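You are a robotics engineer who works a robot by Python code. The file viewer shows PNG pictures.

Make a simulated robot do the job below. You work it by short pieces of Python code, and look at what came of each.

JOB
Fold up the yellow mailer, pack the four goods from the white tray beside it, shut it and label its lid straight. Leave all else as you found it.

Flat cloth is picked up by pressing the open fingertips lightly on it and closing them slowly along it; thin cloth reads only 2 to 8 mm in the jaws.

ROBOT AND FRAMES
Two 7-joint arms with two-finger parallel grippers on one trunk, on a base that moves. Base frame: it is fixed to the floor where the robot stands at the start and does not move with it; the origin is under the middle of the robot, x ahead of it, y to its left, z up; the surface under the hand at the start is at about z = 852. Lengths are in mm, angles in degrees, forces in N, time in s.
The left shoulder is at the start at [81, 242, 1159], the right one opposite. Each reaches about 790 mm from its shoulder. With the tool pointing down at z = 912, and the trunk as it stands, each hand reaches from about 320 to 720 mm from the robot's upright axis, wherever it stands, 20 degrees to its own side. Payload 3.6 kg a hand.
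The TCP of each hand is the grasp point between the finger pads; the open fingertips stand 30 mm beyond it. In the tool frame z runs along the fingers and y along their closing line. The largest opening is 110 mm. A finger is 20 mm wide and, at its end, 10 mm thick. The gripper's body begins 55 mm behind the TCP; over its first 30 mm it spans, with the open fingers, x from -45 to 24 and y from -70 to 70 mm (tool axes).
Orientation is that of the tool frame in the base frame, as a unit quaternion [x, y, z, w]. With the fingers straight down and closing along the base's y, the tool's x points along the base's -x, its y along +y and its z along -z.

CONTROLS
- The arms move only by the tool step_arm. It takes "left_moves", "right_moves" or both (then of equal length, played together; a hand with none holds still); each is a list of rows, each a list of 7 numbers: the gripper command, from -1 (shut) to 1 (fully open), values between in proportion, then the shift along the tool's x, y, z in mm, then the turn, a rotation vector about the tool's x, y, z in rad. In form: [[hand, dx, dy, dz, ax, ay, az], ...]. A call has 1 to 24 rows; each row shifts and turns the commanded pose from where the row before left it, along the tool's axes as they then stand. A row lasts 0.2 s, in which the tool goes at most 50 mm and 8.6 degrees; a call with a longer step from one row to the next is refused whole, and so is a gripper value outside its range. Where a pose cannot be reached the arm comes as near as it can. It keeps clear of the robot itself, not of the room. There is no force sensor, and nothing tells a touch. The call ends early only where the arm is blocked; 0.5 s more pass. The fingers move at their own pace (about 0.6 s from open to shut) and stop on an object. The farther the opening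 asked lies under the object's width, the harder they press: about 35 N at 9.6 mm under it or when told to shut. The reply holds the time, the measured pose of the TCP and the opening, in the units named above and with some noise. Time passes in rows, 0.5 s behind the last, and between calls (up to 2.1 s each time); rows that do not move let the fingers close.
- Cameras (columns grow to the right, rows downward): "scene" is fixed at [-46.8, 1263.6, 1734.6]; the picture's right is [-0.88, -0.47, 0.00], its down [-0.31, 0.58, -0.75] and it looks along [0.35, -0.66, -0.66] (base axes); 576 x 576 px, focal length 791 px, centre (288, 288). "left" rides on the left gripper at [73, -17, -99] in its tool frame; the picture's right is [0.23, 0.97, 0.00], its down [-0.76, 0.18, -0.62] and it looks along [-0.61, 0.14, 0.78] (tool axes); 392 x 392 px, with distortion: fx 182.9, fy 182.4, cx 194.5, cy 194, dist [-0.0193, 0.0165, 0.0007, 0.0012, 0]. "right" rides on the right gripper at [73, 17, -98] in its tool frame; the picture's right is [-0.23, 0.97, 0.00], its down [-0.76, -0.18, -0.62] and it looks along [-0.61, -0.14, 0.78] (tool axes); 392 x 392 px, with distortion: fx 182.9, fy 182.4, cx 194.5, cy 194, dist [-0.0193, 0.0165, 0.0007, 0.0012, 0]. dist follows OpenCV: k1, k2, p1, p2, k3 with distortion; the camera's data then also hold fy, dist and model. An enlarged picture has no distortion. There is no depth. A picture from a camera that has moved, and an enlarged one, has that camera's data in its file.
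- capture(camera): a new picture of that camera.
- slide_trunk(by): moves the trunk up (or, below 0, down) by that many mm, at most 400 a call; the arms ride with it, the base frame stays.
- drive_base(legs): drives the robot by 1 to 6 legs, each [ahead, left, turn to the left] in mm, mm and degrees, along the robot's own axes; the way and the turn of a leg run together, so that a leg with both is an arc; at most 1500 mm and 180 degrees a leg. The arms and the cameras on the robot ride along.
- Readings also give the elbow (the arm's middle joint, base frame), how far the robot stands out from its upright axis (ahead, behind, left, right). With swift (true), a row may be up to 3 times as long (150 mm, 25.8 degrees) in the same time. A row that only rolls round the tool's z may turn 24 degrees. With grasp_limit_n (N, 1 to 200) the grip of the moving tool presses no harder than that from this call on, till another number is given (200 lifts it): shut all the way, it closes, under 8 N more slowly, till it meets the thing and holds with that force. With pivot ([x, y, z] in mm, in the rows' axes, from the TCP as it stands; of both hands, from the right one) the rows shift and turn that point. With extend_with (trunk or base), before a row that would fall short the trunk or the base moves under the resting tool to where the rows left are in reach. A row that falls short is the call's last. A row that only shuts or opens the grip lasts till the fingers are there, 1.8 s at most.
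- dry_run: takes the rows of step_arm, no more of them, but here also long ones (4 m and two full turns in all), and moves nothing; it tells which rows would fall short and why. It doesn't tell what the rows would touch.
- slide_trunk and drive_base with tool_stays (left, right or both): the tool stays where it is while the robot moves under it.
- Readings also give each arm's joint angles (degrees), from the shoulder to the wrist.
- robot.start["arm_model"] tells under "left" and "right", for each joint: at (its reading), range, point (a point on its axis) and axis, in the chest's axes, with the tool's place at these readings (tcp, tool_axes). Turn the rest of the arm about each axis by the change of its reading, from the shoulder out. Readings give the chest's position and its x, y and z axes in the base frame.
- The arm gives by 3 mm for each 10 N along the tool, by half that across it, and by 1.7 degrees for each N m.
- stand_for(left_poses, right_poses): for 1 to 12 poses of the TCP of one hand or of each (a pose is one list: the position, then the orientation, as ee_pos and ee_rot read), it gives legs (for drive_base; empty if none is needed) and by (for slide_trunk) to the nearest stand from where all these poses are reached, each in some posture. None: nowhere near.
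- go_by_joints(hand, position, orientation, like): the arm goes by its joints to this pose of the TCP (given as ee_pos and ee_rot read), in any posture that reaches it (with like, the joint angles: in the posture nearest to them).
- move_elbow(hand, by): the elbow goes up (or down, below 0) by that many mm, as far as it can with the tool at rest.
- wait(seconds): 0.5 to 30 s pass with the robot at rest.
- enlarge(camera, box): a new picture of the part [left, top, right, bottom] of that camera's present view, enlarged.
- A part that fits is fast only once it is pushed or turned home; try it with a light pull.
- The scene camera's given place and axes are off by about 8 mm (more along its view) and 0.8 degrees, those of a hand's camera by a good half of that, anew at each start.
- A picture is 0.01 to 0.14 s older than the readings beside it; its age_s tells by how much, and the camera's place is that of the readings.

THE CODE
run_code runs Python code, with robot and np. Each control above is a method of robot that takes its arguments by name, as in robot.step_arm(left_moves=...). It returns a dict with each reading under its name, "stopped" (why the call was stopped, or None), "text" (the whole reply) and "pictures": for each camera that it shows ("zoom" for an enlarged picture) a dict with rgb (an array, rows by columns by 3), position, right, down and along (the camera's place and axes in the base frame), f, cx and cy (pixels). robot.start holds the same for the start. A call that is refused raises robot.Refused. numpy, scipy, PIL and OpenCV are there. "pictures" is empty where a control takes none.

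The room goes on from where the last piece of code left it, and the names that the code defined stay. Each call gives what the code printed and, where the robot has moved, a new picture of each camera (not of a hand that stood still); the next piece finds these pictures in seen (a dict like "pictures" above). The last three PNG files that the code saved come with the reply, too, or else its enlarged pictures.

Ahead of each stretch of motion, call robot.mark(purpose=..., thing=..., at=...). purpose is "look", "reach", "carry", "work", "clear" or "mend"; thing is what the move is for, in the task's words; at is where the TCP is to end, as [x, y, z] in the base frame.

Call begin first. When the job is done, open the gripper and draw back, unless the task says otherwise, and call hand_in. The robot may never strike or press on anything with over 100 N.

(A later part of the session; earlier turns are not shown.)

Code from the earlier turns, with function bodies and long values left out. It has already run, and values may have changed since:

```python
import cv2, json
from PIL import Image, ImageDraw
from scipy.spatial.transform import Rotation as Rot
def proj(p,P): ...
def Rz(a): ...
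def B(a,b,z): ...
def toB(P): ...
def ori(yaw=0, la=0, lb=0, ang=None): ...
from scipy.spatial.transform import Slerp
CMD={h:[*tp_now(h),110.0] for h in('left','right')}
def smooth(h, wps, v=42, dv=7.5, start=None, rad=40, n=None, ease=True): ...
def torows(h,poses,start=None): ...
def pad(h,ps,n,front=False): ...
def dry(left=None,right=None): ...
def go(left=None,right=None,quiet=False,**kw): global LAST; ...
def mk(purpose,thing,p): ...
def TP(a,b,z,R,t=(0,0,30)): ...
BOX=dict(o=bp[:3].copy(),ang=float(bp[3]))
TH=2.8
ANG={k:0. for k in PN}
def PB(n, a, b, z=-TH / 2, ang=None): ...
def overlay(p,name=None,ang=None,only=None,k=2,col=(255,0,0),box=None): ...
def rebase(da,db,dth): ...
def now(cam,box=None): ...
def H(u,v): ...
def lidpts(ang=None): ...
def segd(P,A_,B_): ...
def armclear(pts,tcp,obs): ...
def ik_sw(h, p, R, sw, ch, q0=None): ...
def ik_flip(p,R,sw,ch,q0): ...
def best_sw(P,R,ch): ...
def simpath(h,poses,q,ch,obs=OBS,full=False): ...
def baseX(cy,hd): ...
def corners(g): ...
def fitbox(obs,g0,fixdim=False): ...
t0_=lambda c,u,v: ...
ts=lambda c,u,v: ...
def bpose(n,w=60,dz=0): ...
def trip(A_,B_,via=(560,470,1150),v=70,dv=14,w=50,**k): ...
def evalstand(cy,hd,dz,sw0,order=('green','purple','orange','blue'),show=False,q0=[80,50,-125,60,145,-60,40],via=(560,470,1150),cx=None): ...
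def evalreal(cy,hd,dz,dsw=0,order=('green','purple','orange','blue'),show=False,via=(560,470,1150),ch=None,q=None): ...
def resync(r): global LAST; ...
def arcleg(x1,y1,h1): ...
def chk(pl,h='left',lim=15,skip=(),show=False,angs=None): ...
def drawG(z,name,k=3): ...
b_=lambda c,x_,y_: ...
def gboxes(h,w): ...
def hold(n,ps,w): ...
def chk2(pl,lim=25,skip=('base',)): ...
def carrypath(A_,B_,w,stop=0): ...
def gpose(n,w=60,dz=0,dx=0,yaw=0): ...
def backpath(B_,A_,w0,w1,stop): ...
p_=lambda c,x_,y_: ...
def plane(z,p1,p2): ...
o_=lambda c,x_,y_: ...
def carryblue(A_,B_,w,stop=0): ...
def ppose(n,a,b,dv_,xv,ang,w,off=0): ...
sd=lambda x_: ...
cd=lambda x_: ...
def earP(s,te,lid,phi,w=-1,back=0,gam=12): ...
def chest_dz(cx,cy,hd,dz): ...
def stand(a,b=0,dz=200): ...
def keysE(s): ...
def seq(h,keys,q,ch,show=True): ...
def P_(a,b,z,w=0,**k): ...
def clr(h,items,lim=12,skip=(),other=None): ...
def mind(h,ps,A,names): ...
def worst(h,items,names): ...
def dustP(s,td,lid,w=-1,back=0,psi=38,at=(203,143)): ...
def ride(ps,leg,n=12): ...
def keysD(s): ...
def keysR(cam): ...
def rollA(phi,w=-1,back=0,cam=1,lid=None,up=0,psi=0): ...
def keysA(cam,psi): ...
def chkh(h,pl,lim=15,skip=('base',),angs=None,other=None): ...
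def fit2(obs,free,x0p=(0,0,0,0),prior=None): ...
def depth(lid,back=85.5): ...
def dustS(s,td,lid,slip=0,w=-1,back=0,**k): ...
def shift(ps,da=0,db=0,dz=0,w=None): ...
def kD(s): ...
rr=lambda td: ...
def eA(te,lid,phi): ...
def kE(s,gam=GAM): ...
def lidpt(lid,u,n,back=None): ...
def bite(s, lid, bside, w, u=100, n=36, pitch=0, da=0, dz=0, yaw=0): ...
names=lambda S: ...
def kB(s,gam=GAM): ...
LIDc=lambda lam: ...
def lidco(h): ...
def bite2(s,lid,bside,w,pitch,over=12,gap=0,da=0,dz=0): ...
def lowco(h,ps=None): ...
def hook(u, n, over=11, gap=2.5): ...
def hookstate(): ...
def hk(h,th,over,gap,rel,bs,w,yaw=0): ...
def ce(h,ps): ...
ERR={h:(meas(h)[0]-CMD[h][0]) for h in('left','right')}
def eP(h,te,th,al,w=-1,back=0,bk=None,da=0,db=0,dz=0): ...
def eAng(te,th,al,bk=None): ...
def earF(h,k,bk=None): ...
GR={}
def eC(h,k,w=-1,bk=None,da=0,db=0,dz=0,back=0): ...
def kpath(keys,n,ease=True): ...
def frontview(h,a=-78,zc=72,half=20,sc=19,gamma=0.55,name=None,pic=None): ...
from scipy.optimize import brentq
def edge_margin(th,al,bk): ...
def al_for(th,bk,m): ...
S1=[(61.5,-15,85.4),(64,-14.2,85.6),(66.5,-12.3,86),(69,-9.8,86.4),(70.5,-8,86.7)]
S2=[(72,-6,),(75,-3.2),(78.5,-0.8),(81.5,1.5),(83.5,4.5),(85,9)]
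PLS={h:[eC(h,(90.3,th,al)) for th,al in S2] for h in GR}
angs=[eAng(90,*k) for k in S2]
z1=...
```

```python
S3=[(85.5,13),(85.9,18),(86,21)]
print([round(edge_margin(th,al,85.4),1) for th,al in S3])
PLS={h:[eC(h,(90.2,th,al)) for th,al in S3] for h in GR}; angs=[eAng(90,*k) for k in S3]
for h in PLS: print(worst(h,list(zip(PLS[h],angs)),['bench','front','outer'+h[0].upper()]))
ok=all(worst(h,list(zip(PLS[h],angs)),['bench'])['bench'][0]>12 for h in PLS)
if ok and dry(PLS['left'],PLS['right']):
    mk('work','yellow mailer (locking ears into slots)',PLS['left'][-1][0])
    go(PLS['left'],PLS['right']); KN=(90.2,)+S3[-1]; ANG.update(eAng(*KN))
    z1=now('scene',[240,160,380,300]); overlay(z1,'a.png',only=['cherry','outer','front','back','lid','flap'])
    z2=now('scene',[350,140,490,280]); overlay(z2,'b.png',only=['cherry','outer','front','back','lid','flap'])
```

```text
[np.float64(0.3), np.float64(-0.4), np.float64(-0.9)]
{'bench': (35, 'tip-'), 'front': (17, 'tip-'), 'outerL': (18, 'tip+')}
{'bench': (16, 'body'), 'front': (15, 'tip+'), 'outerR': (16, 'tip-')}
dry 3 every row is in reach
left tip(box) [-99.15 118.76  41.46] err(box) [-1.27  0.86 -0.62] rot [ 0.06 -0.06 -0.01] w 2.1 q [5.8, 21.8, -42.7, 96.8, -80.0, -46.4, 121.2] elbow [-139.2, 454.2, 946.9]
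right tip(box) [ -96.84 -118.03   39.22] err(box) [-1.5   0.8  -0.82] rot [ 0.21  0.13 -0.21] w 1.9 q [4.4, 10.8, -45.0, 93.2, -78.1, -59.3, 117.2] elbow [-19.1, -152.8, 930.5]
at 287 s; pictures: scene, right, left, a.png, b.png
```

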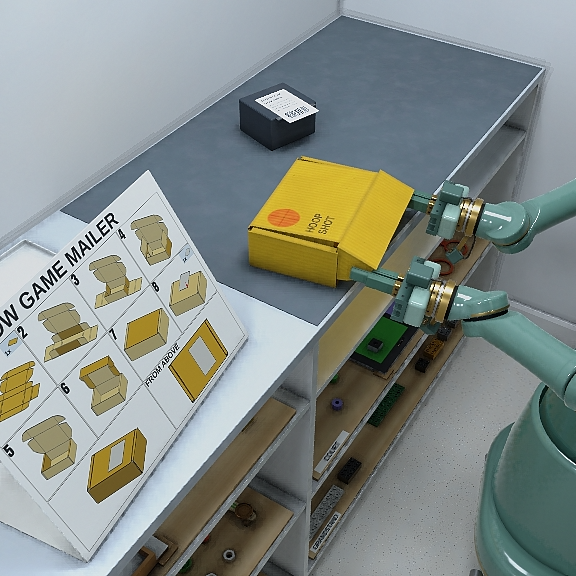

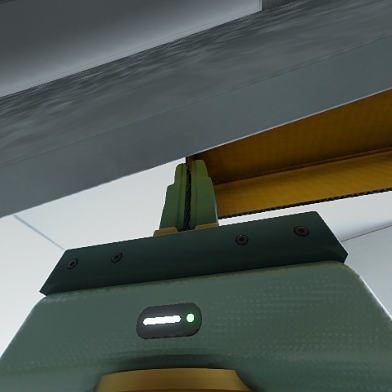

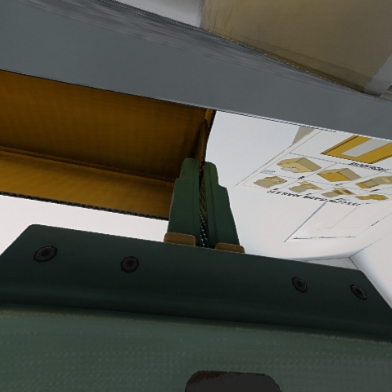

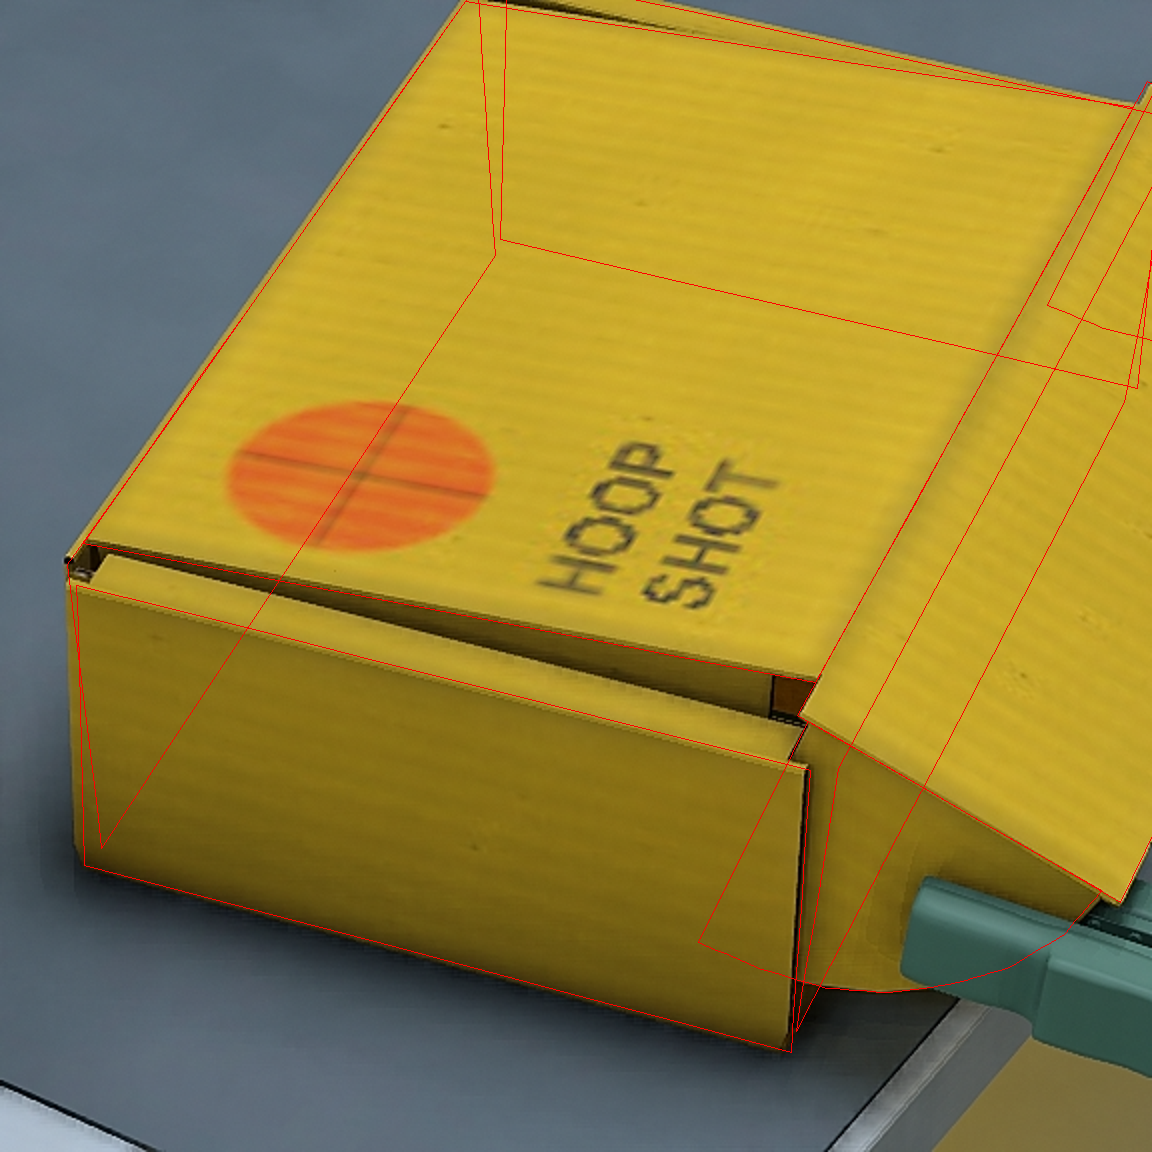

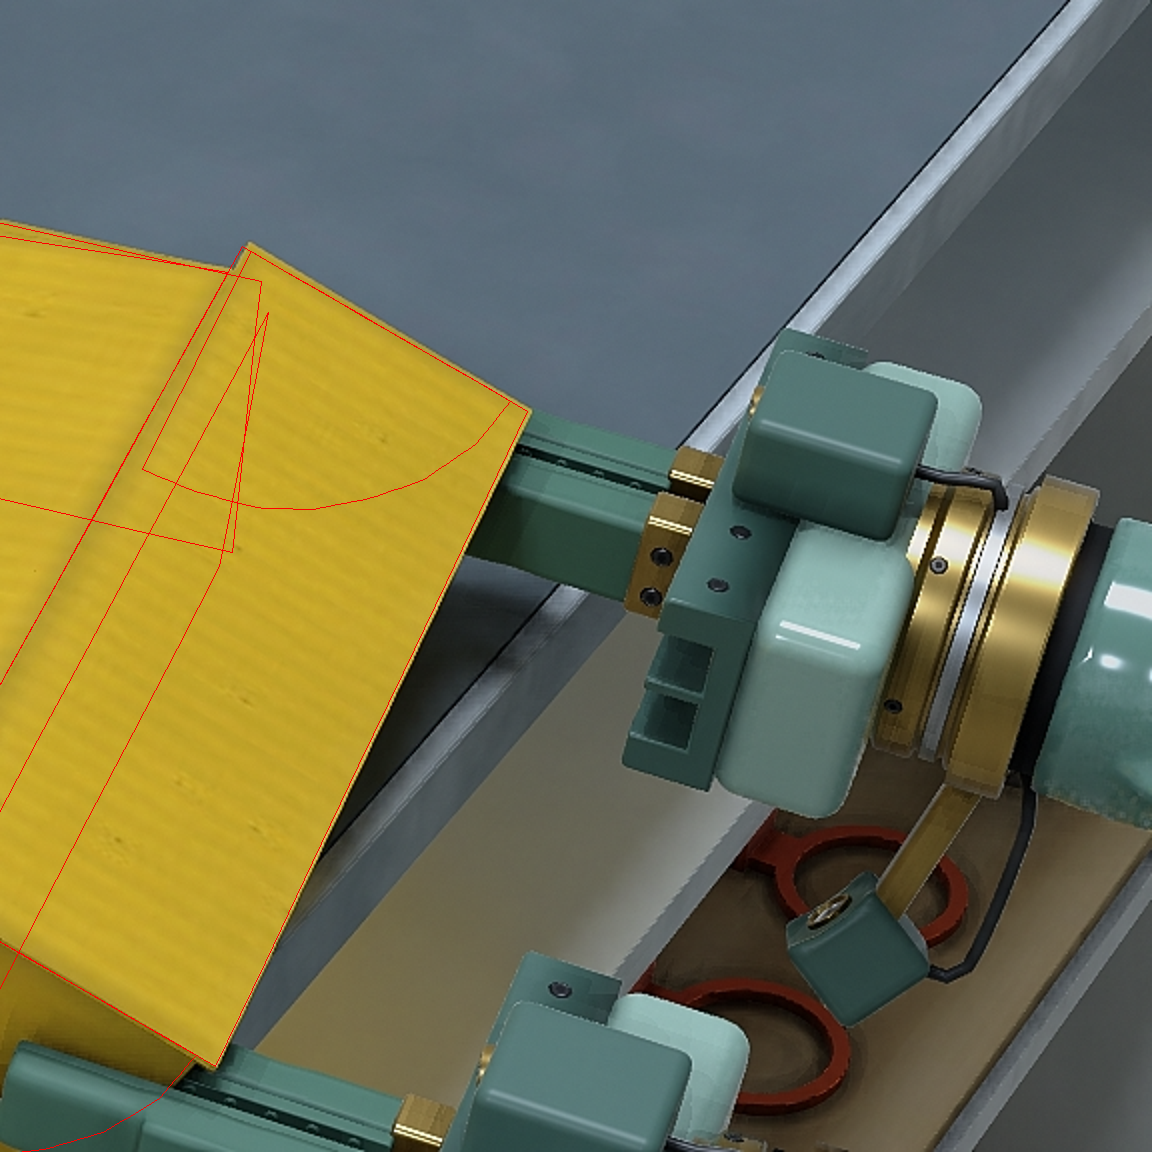

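```python
rebase(2.3,0,0); ANG['back']=87.2; ANG.update(eAng(90,86,21))
pL,RL,_=CMD['left']
def lidtop(a,A=None):
    A=A or ANG; p0=PB('lid',148.7,0,-TH,A); p1=PB('lid',304,0,-TH,A); return np.interp(a,[p1[0],p0[0]],[p1[2],p0[2]])
LP=(-52,25); zt=lidtop(LP[0]); print('lid top',zt)
Rdn=ori(la=-22); sl=Slerp([0,1],Rot.from_matrix([RL,Rdn])); Rs=lambda f: sl([f]).as_matrix()[0]
wp=[(pL-RL[:,2]*58,RL,16),(TP(-165,120,85,Rs(0.25)),Rs(0.25),16),(TP(-125,80,128,Rs(0.65)),Rs(0.65),0),(TP(LP[0]-8,LP[1]+5,zt+30,Rdn),Rdn,0),(TP(LP[0],LP[1],zt+12,Rdn),Rdn,0)]
pll=[(pL,RL,16)]*2+smooth('left',wp,v=32,dv=7.5,rad=16)
chkh('left',pll,lim=12); dry(pll)
print([toB(p[0]+p[1]@[0,0,30]).round().tolist() for p in pll])
```

```text
lid top 81.72236380741568
left rows 16 ik err 0.2 board 245 margins [ 59.   2. 104.  12.  82.  29.  49.] min|j6| 46.0 end q [  37.  -20.  -15.   90.   33. -131.   59.] elbow [-378.   87.  154.]
left close: {('flap', 'shank+'): (9.5, 2), ('flap', 'tip-'): (5.9, 3), ('flap', 'shank-'): (6.3, 0), ('cherryL', 'tip+'): (6.1, 2), ('cherryL', 'shank+'): (6.1, 0), ('cherryL', 'tip-'): (7.0, 0), ('cherryL', 'shank-'): (7.0, 0), ('table', 'body'): (5.6, 3), ('table', 'flange'): (-19.3, 3), ('table', 'cam'): (-73.9, 3), ('table', 'brk'): (-40.3, 3), ('flap', 'tip+'): (9.2, 3), ('lid', 'tip+'): (7.8, 15), ('lid', 'tip-'): (7.8, 15)}
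dry 16 every row is in reach
[[-100.0, 118.0, 42.0], [-100.0, 118.0, 42.0], [-119.0, 118.0, 40.0], [-148.0, 118.0, 39.0], [-160.0, 119.0, 51.0], [-162.0, 119.0, 70.0], [-162.0, 117.0, 87.0], [-152.0, 108.0, 98.0], [-142.0, 98.0, 108.0], [-133.0, 88.0, 119.0], [-121.0, 77.0, 126.0], [-103.0, 63.0, 122.0], [-84.0, 49.0, 117.0], [-66.0, 35.0, 112.0], [-56.0, 27.0, 102.0], [-52.0, 25.0, 94.0]]
at 287 s; pictures: scene
```

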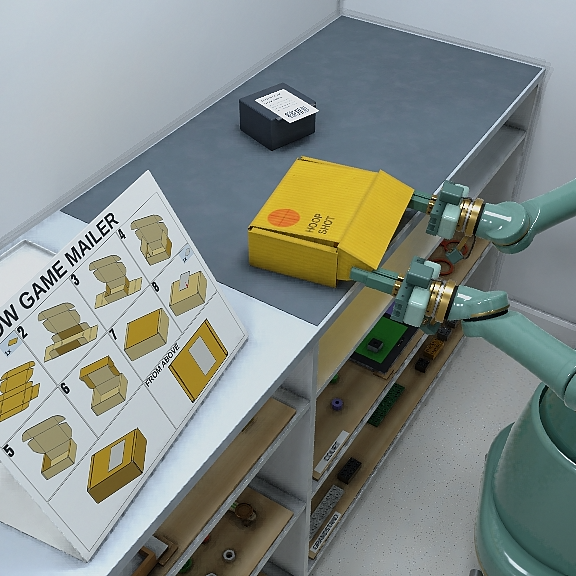

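```python
LP=(-52,40); Rdn=ori(la=-33); sl=Slerp([0,1],Rot.from_matrix([RL,Rdn]))
wp=[(pL-RL[:,2]*58,RL,16),(TP(-165,122,85,Rs(0.25)),Rs(0.25),16),(TP(-125,90,124,Rs(0.65)),Rs(0.65),0),(TP(LP[0]-8,LP[1]+5,zt+28,Rdn),Rdn,0),(TP(LP[0],LP[1],zt+12,Rdn),Rdn,0)]
pll=[(pL,RL,16)]*2+smooth('left',wp,v=32,dv=7.5,rad=16)
chkh('left',pll,lim=5)
if dry(pll):
    mk('reach','yellow mailer (lid)',pll[-1][0])
    go(pll)
    z1=now('scene',[240,140,420,320]); overlay(z1,'a.png',only=['cherry','outer','front','back','lid','flap']); overlay(now('left'),'b.png',only=['cherry','outer','front','back','lid','flap'])
```

```text
left rows 15 ik err 0.1 board 245 margins [ 59.  10. 104.  13.  82.  43.  49.] min|j6| 46.0 end q [  31.  -13.  -22.  100.   28. -118.   55.] elbow [-404.  121.  125.]
left close: {('table', 'flange'): (-19.5, 3), ('table', 'cam'): (-74.1, 3), ('table', 'brk'): (-40.5, 3)}
dry 15 every row is in reach
left tip(box) [-52.67  39.78  94.52] err(box) [-0.63 -0.27  0.83] rot [ 0.14  0.09 -0.05] w 0.0 q [31.3, -11.3, -23.1, 100.2, 29.6, -119.5, 57.2] elbow [26.4, 313.7, 981.6]
right tip(box) [ -98.78 -117.57   39.54] err(box) [-1.14  1.14 -0.53] rot [ 0.11  0.08 -0.  ] w 1.9 q [4.5, 10.8, -45.1, 93.1, -78.4, -59.3, 117.4] elbow [-20.0, -154.9, 930.1]
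at 290 s; pictures: scene, left, a.png, b.png
```

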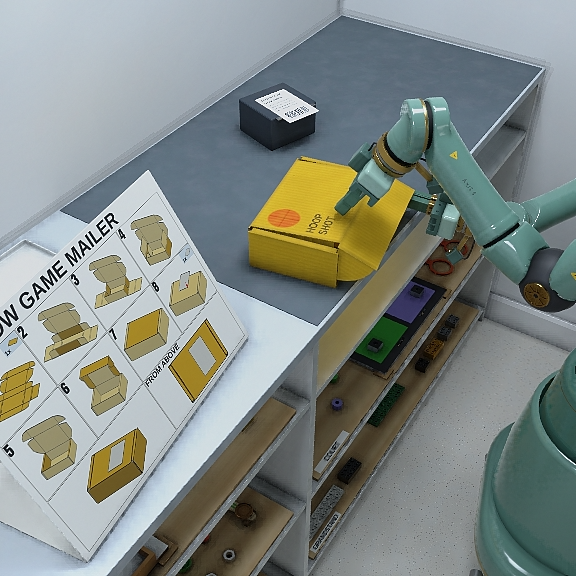

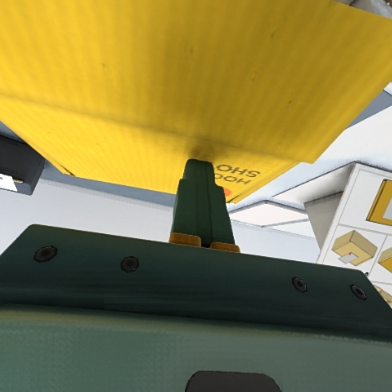

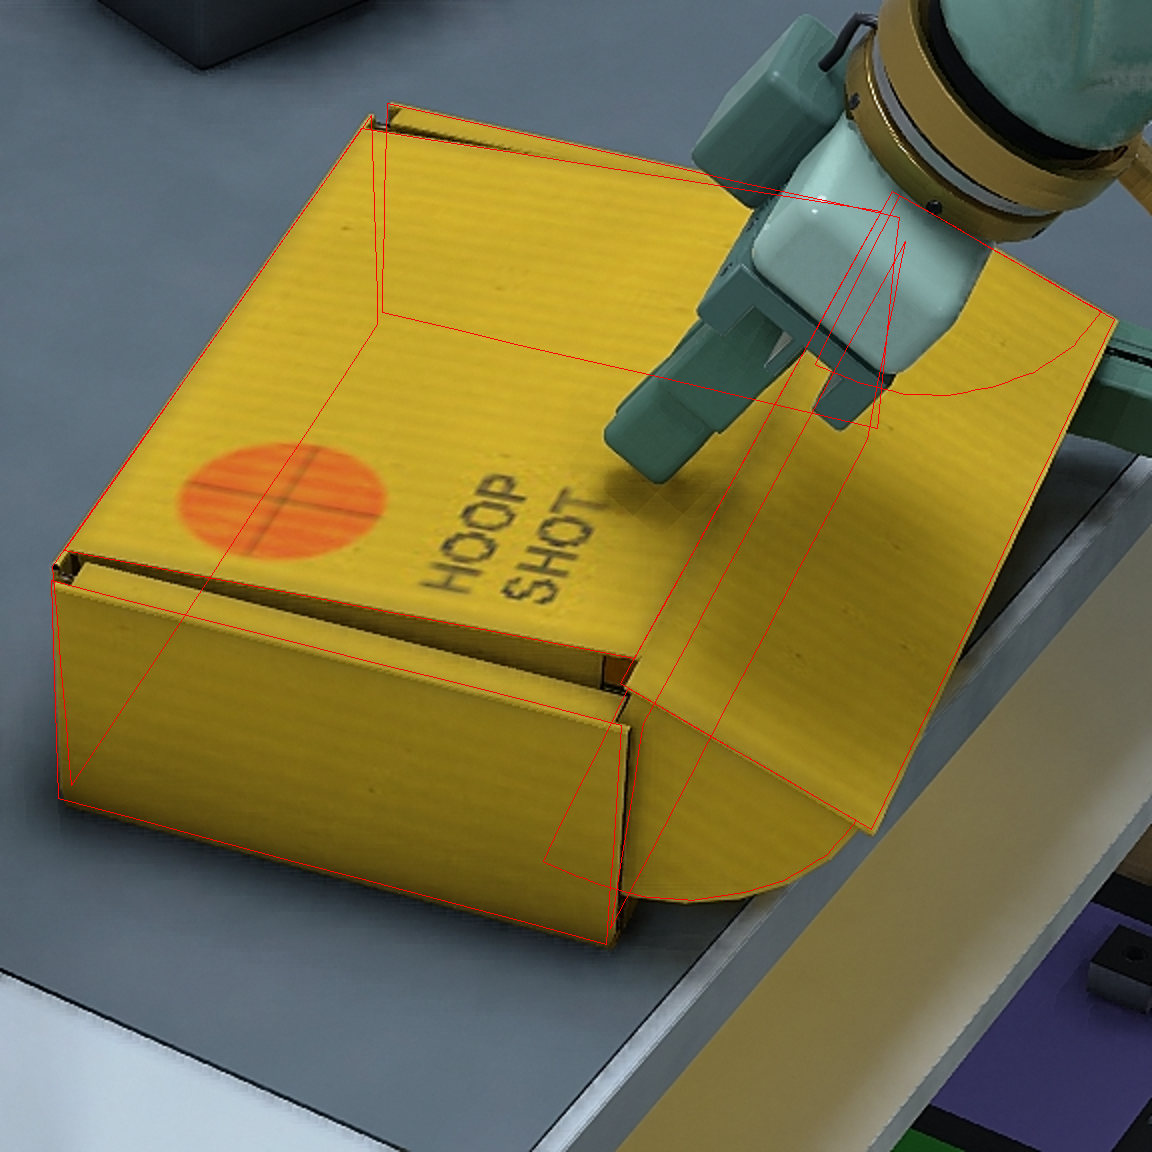

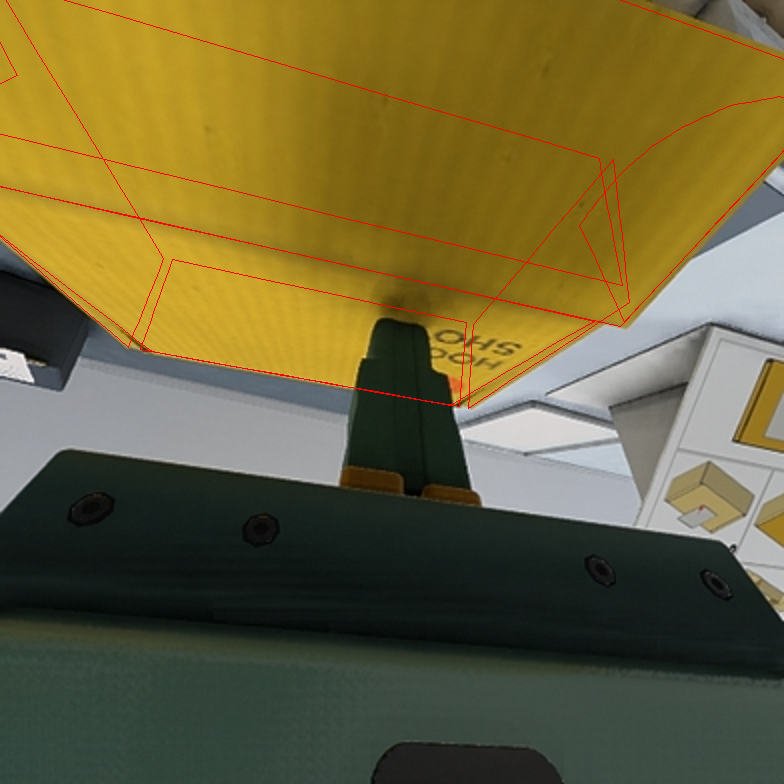

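```python
pL,RL2,_=CMD['left']; pR,RR,_=CMD['right']
dz=lambda d:(pL-[0,0,d],RL2,0)
pll=[dz(5),dz(7.5),dz(8),dz(9),dz(10),dz(10.5),dz(10.5)]
plr=[(pR,RR,-1),(pR,RR,-1),(pR,RR,16),(pR-RR[:,2]*10,RR,16),(pR-RR[:,2]*30,RR,16),(pR-RR[:,2]*50,RR,16),(pR-RR[:,2]*58,RR,16)]
if dry(pll,plr):
    mk('clear','yellow mailer (right locking ear)',plr[-1][0])
    go(pll,plr)
    z1=now('scene',[240,140,420,320]); overlay(z1,'a.png',only=['cherry','outer','front','back','lid','flap'])
```

```text
dry 7 every row is in reach
left tip(box) [-53.07  39.57  84.29] err(box) [-1.09 -0.44  1.06] rot [ 0.04 -0.04 -0.  ] w 0.0 q [30.5, -10.2, -23.8, 99.9, 29.0, -117.1, 56.9] elbow [24.7, 319.4, 975.8]
right tip(box) [-157.63 -118.71   34.78] err(box) [-2.21  0.05 -0.24] rot [0.05 0.06 0.01] w 15.6 q [-3.4, 12.5, -47.4, 98.6, -82.3, -63.5, 119.5] elbow [-61.0, -174.3, 933.6]
at 293 s; pictures: scene, right, left, a.png
```

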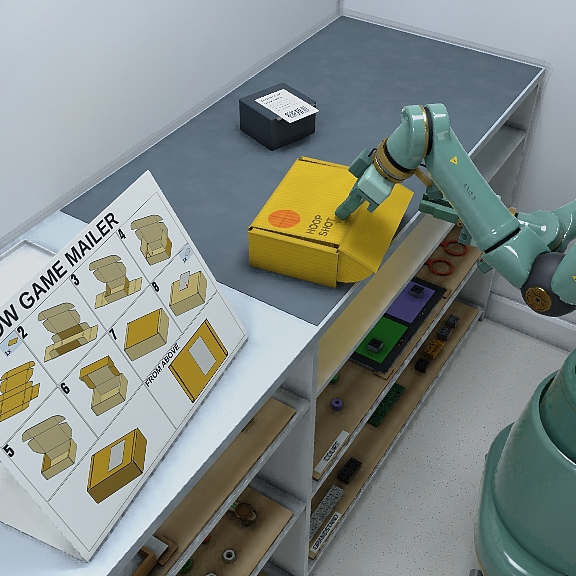

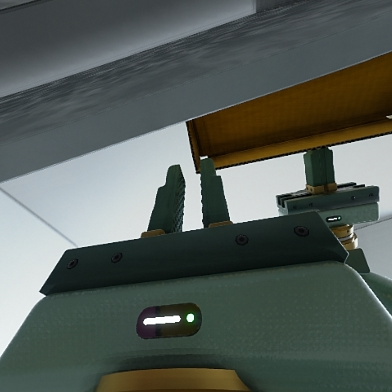

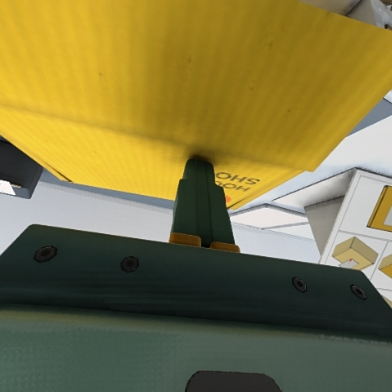

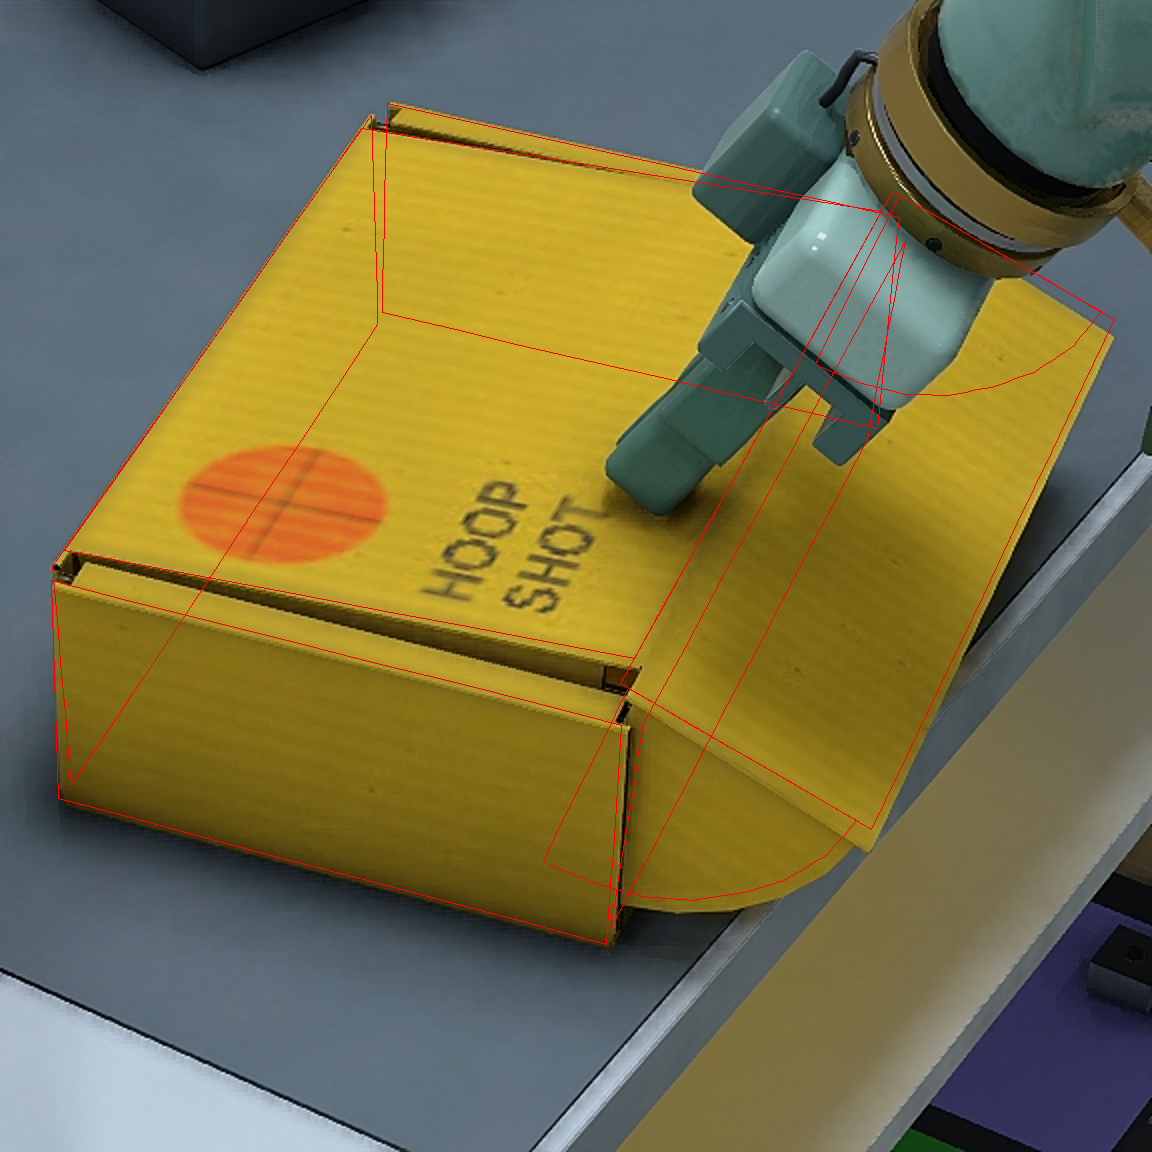

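```python
ANG['back']=87.5; ANG.update(eAng(90,87.2,23))
def pushP(al,ac,zc,s=50,gap=0,b=-72,pitch=-22):
    R=ori(la=-(90+pitch)); Rb=Rz(-BOX['ang'])@R; n=np.array([-sd(al),0,cd(al)])
    tip=np.array([ac,b,zc])+s*np.array([-cd(al),0,-sd(al)])+n*(TH/2+gap+9*abs(Rb[:,0]@n))
    return (B(*tip)-R@[0,0,30]-ERR['right'],R,0)
ERR['right']=Rz(BOX['ang'])@np.array([-2,0.3,0])
c=PB('lid',304,0); print('crease',c)
pR,RR,_=CMD['right']; st=pushP(23,c[0],c[2],gap=9)
sl=Slerp([0,1],Rot.from_matrix([RR,st[1]]))
Rm=sl([0.5]).as_matrix()[0]
plr=smooth('right',[(TP(-163,-100,76,Rm),Rm,0),st],v=26,dv=7,rad=14,ease=False)
n0=len(plr); ALS=[26,34,42,48,51]
plr+=[pushP(al,c[0]-0.08*max(0,al-33)-0.0,c[2]-0.03*max(0,al-33)) for al in ALS]
angs=[{}]*n0+[eAng(90,87.2,al) for al in ALS]
chkh('right',plr,lim=12,angs=angs); print([toB(p[0]+p[1]@[0,0,30]).round().tolist() for p in plr])
print(min(mind('right',p_,{},['bench'])['bench'] for p_ in plr)); dry(right=plr)
```

```text
crease [-75.85   0.    78.72]
right rows 9 ik err 0.2 board 389 margins [ 59.  18. 102.  28.  93.  96.  70.] min|j6| 59.0 end q [  0.  -4. -37. 107. -37. -63.  67.] elbow [-531. -257.   77.]
right close: {('table', 'cam'): (-40.6, 0), ('table', 'brk'): (-6.0, 0), ('flap', 'tip+'): (-1.1, 4), ('flap', 'tip-'): (-1.1, 4), ('OTHER', 'body'): (4.3, 3)}
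[[-159.0, -110.0, 55.0], [-160.0, -100.0, 72.0], [-145.0, -86.0, 75.0], [-126.0, -72.0, 75.0], [-122.0, -72.0, 63.0], [-119.0, -72.0, 56.0], [-115.0, -72.0, 49.0], [-112.0, -72.0, 44.0], [-110.0, -72.0, 42.0]]
(35.40388023781146, 'tip+')
dry 9 every row is in reach
at 293 s; pictures: scene
```

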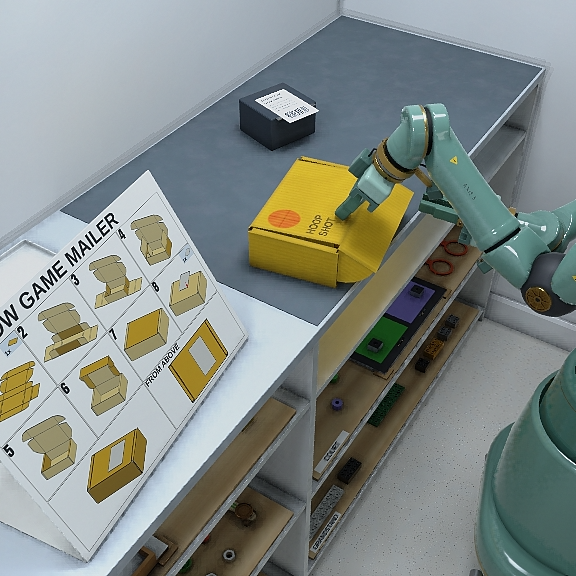

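```python
PK=dict(b=-88,pitch=-16)
st=pushP(23,c[0],c[2],gap=9,**PK); sl=Slerp([0,1],Rot.from_matrix([RR,st[1]])); Rm=sl([0.5]).as_matrix()[0]
plr=smooth('right',[(TP(-163,-108,76,Rm),Rm,0),st],v=26,dv=7,rad=14,ease=False); n0=len(plr)
plr+=[pushP(al,c[0]-0.08*max(0,al-33),c[2]-0.03*max(0,al-33),**PK) for al in ALS]
angs=[{}]*n0+[eAng(90,87.2,al) for al in ALS]
chkh('right',plr,lim=12,angs=angs)
if dry(right=plr):
    mk('work','yellow mailer (front flap)',plr[-1][0])
    go(right=plr); ANG.update(eAng(90,87.4,51,88.5))
    z1=now('scene',[240,140,420,320]); overlay(z1,'a.png',only=['cherry','outer','front','back','lid','flap'])
    z2=now('scene',[310,230,370,290]); overlay(z2,'b.png',only=['none'])
```

```text
right rows 9 ik err 0.1 board 402 margins [ 59.  24. 101.  29.  90. 101.  67.] min|j6| 59.0 end q [ -0.   1. -39. 107. -45. -59.  75.] elbow [-533. -285.   75.]
right close: {('table', 'cam'): (-45.1, 0), ('table', 'brk'): (-11.1, 0), ('flap', 'tip+'): (-1.5, 4), ('flap', 'tip-'): (-1.5, 4)}
dry 9 every row is in reach
left tip(box) [-53.69  40.94  85.11] err(box) [-1.67  0.89  1.89] rot [0.09 0.04 0.04] w 0.0 q [30.5, -10.2, -23.8, 99.8, 29.0, -117.2, 56.9] elbow [24.7, 319.4, 975.8]
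right tip(box) [-113.27  -88.23   45.73] err(box) [-2.77  0.11  3.06] rot [ 0.06 -0.5  -0.08] w 0.1 q [-0.1, 2.2, -39.7, 107.5, -45.0, -59.9, 76.7] elbow [-50.0, -114.2, 929.6]
at 295 s; pictures: scene, right, a.png, b.png
```

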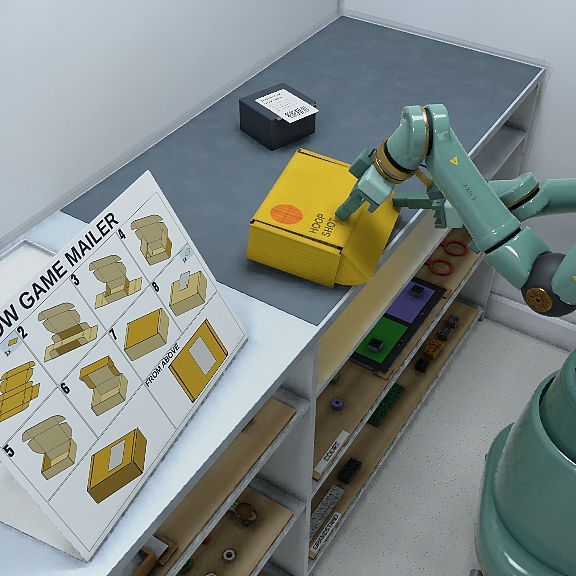

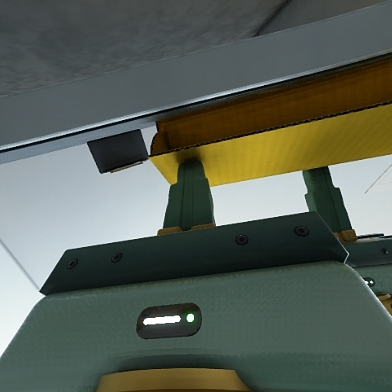

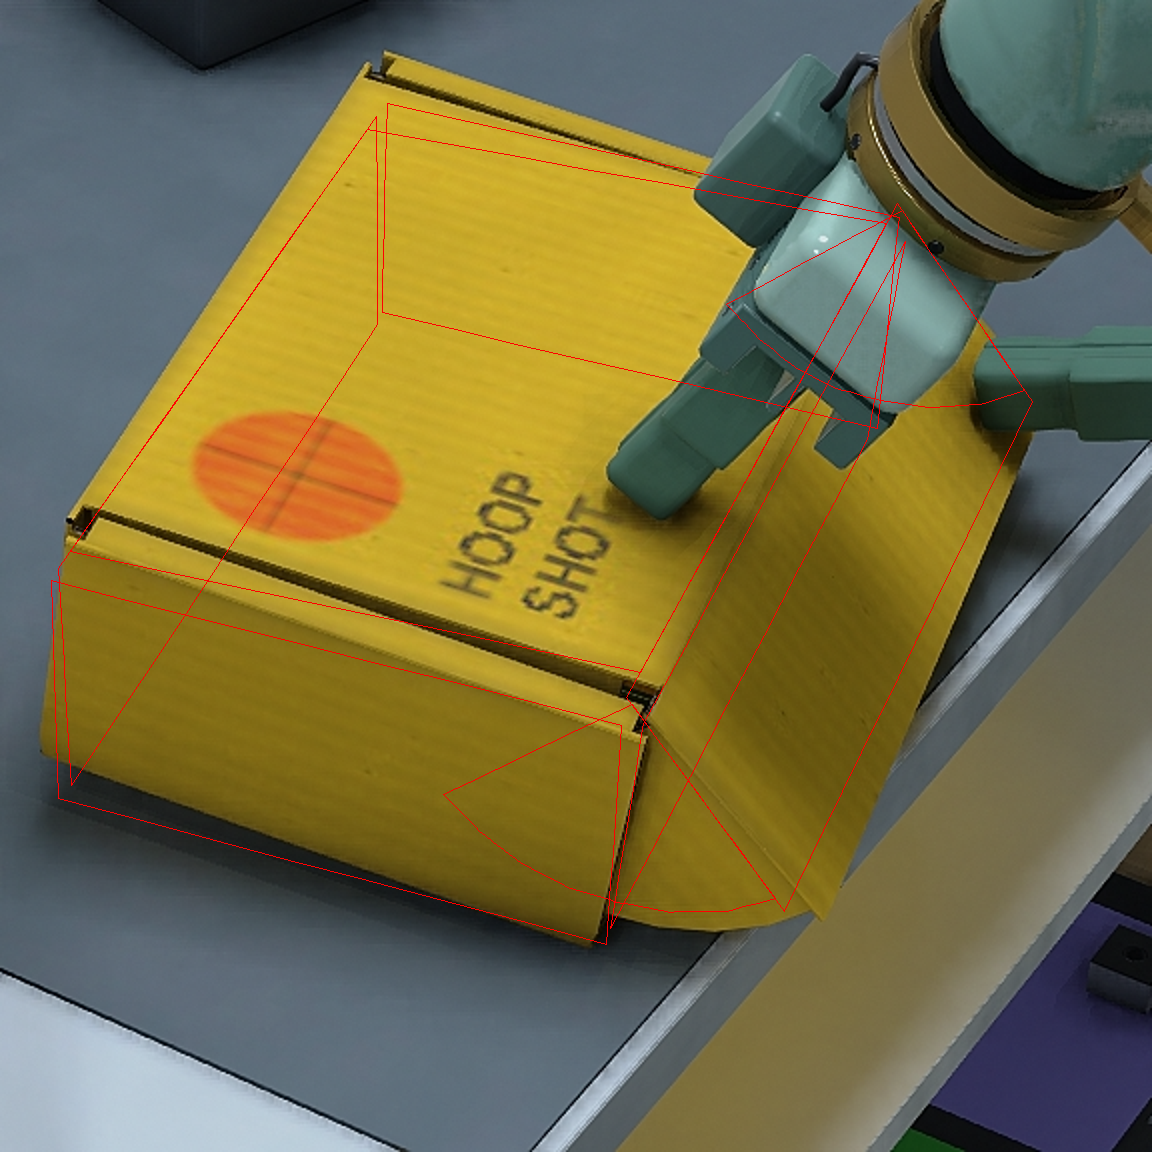

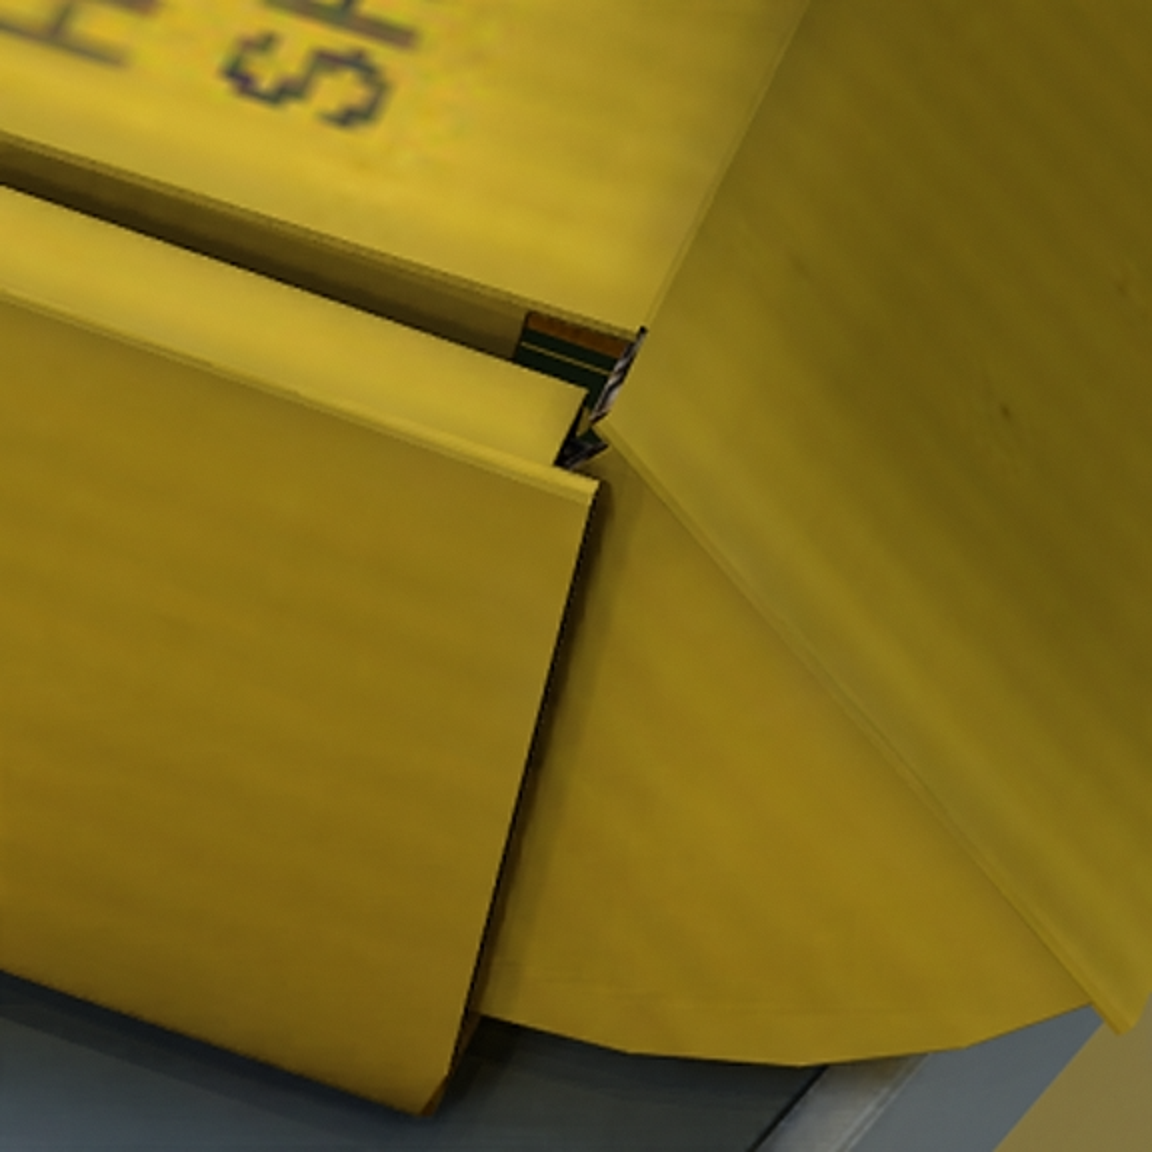

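```python
obs=[(z1,'outerL',(77.2,194.8,-TH),*H(66,541)),(z1,'outerL',(77.2,121.6,-TH),*H(41,753)),(z1,'outerL',(-77.2,194.8,-TH),*H(644,739)),(z1,'outerL',(-77.2,121.6,-TH),*H(591,946)),
 (z1,'back',(148.7,115.3),*H(70,521)),(z1,'back',(148.7,-115.3),*H(368,65)),(z1,'outerR',(77.2,-194.8),*H(386,54)),(z1,'flap',(375.8,118.4),*H(824,918)),(z1,'flap',(304,118.4),*H(648,712)),(z1,'lid',(304,107.6),*H(661,690)),(z1,'flap',(375.8,-118.4),*H(1034,441))]
x=fit2(obs,['back','lid','flap'],(0,0,0,5))
def enh(p,name,g=0.55,size=1000): Image.fromarray((255*(p['rgb']/255.)**g).astype(np.uint8)).resize((size,size),Image.BICUBIC).save(name)
enh(now('scene',[330,240,354,264]),'a.png',0.7); enh(now('right',[135,100,215,180]),'b.png',0.5); enh(now('left'),'c.png',1)
```

```text
{'back': np.float64(88.0), 'lid': np.float64(91.3), 'flap': np.float64(42.2), 'da': np.float64(6.9), 'db': np.float64(3.0), 'dth': np.float64(1.6), 'pitch': np.float64(7.6)} 7.2
at 295 s; pictures: a.png, b.png, c.png
```

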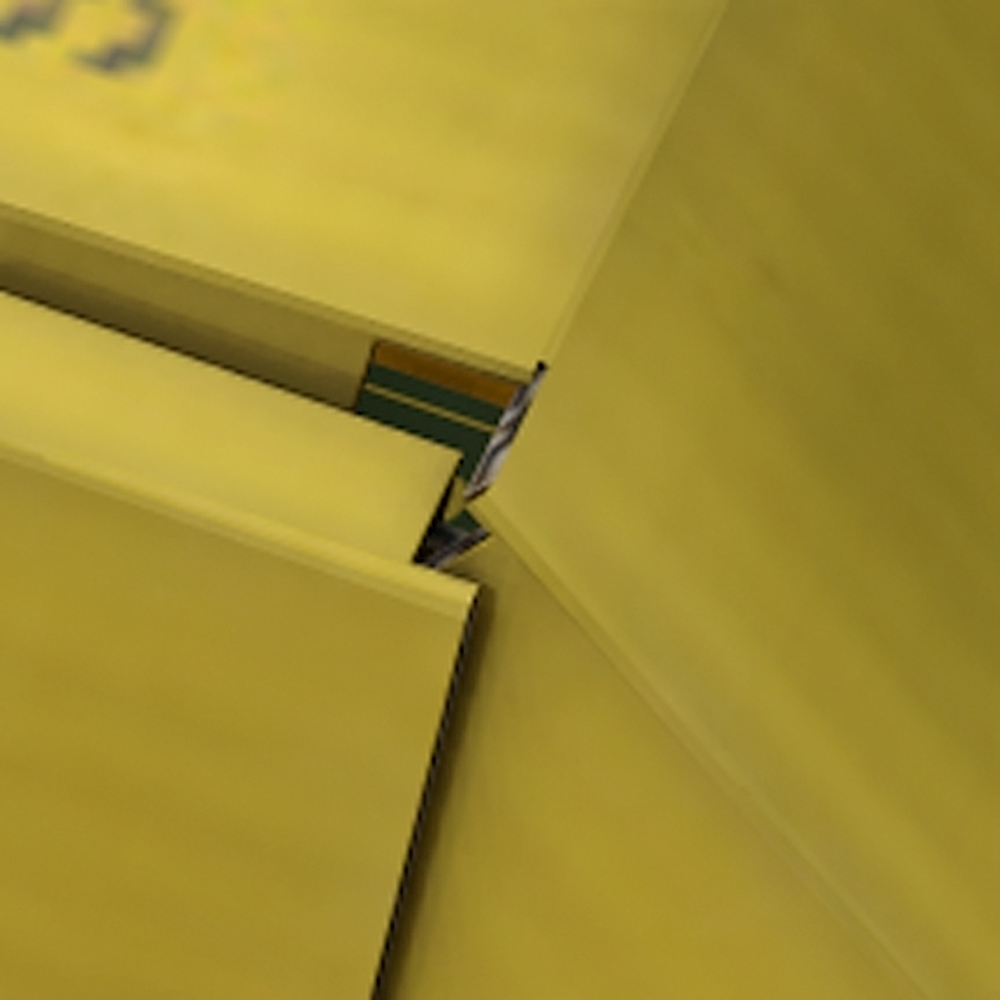

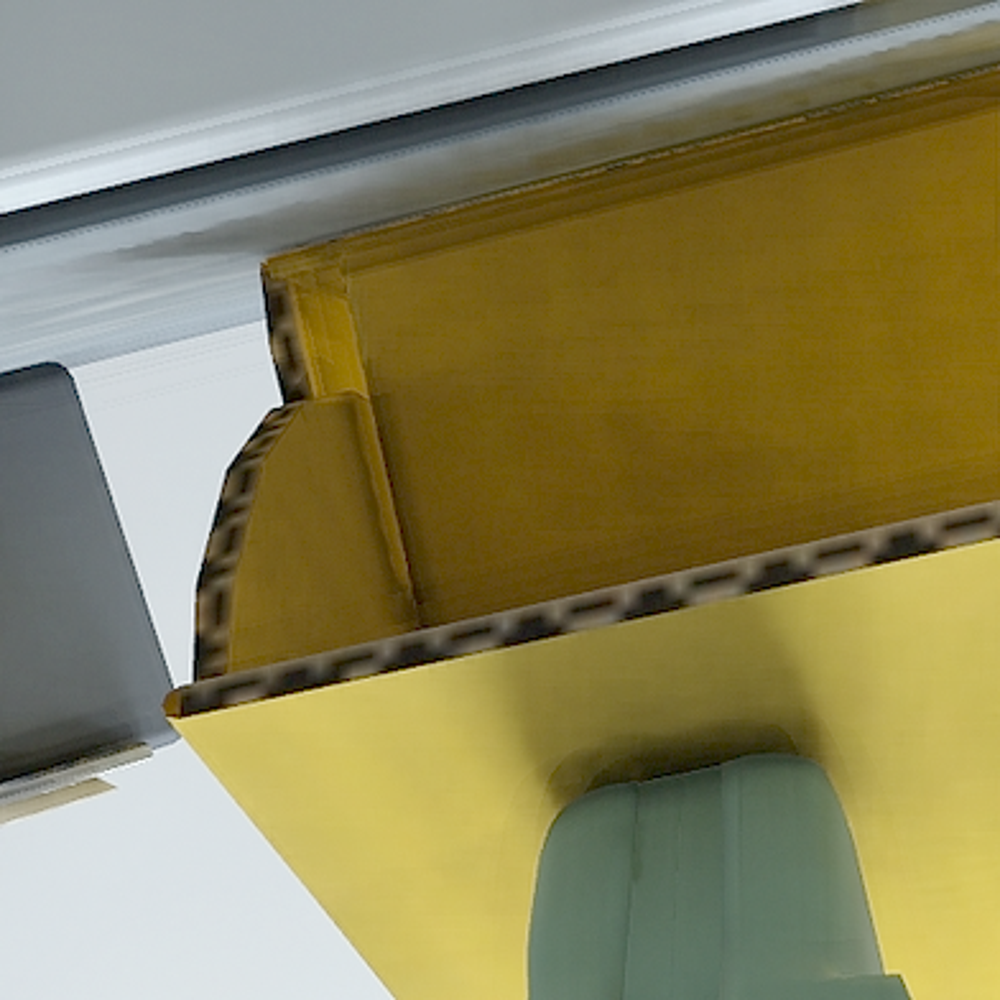

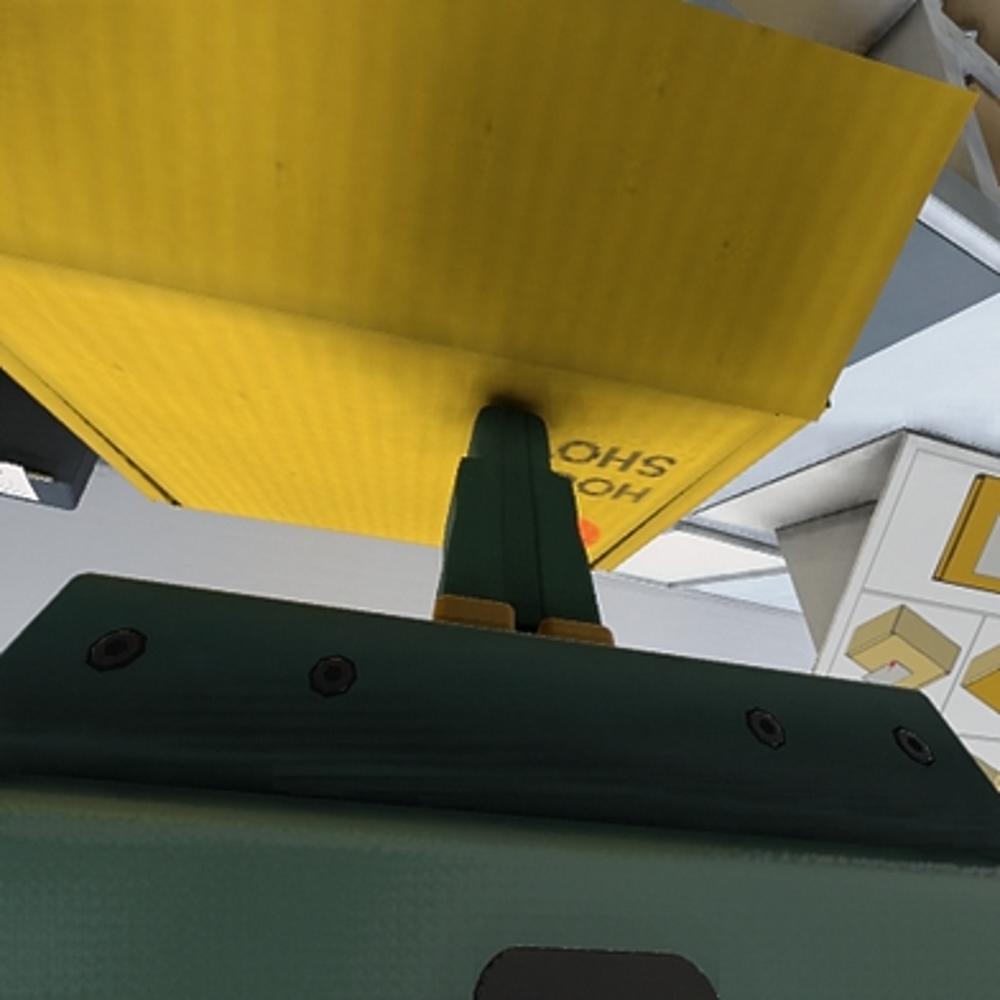

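```python
pR,RR,_=CMD['right']; pL,RL2,_=CMD['left']
Rd2=ori(la=-22,lb=8)
plr=smooth('right',[shift((pR,RR,0),da=-9,dz=12),shift((pR,RR,0),da=-12,dz=20,db=40)],v=14,rad=5)
pll=[(pL,RL2,0)]+smooth('left',[shift((pL,RL2,0),da=3,dz=16),(TP(30,-30,100,Rd2),Rd2,0),(TP(42,-38,88,Rd2),Rd2,0)],v=26,rad=12)
chkh('left',pll,lim=3,other=pad('right',plr,len(pll))); chkh('right',plr,lim=-5,other=pll)
if dry(pll,plr):
    mk('mend','yellow mailer (tipped while pushing the flap)',pll[-1][0])
    go(pll,plr)
    z1=now('scene',[240,140,420,320]); overlay(z1,'a.png',only=['cherry','outer','front','back','lid','flap'])
    enh(now('scene',[322,232,362,272]),'b.png',0.7)
```

```text
left rows 8 ik err 0.0 board 264 margins [ 97.   4. 123.  45. 129.  46. 115.] min|j6| 100.0 end q [  59.  -19.  -19.   52.   34. -100.   53.] elbow [-303.   99.  235.]
left close: {('lid', 'tip+'): (-0.0, 0), ('lid', 'tip-'): (-0.0, 0)}
right rows 6 ik err 0.2 board 382 margins [ 65.  19. 104.  34. 117. 100.  96.] min|j6| 60.0 end q [  1.  -4. -43. 106. -47. -64.  75.] elbow [-532. -254.   78.]
right close: {('table', 'cam'): (-13.6, 0)}
dry 8 every row is in reach
left tip(box) [ 40.85 -38.14  87.37] err(box) [-1.11 -0.16 -0.61] rot [-0.09  0.13  0.31] w 0.0 q [60.3, -14.5, -28.0, 52.6, 43.1, -100.4, 58.7] elbow [131.1, 316.0, 1091.3]
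right tip(box) [-124.33  -49.06   61.4 ] err(box) [-1.77 -0.77 -1.05] rot [ 0.13 -0.07 -0.02] w 0.1 q [1.5, -2.2, -44.5, 106.5, -45.4, -66.1, 77.4] elbow [-45.0, -89.1, 932.1]
at 297 s; pictures: scene, right, left, a.png, b.png
```

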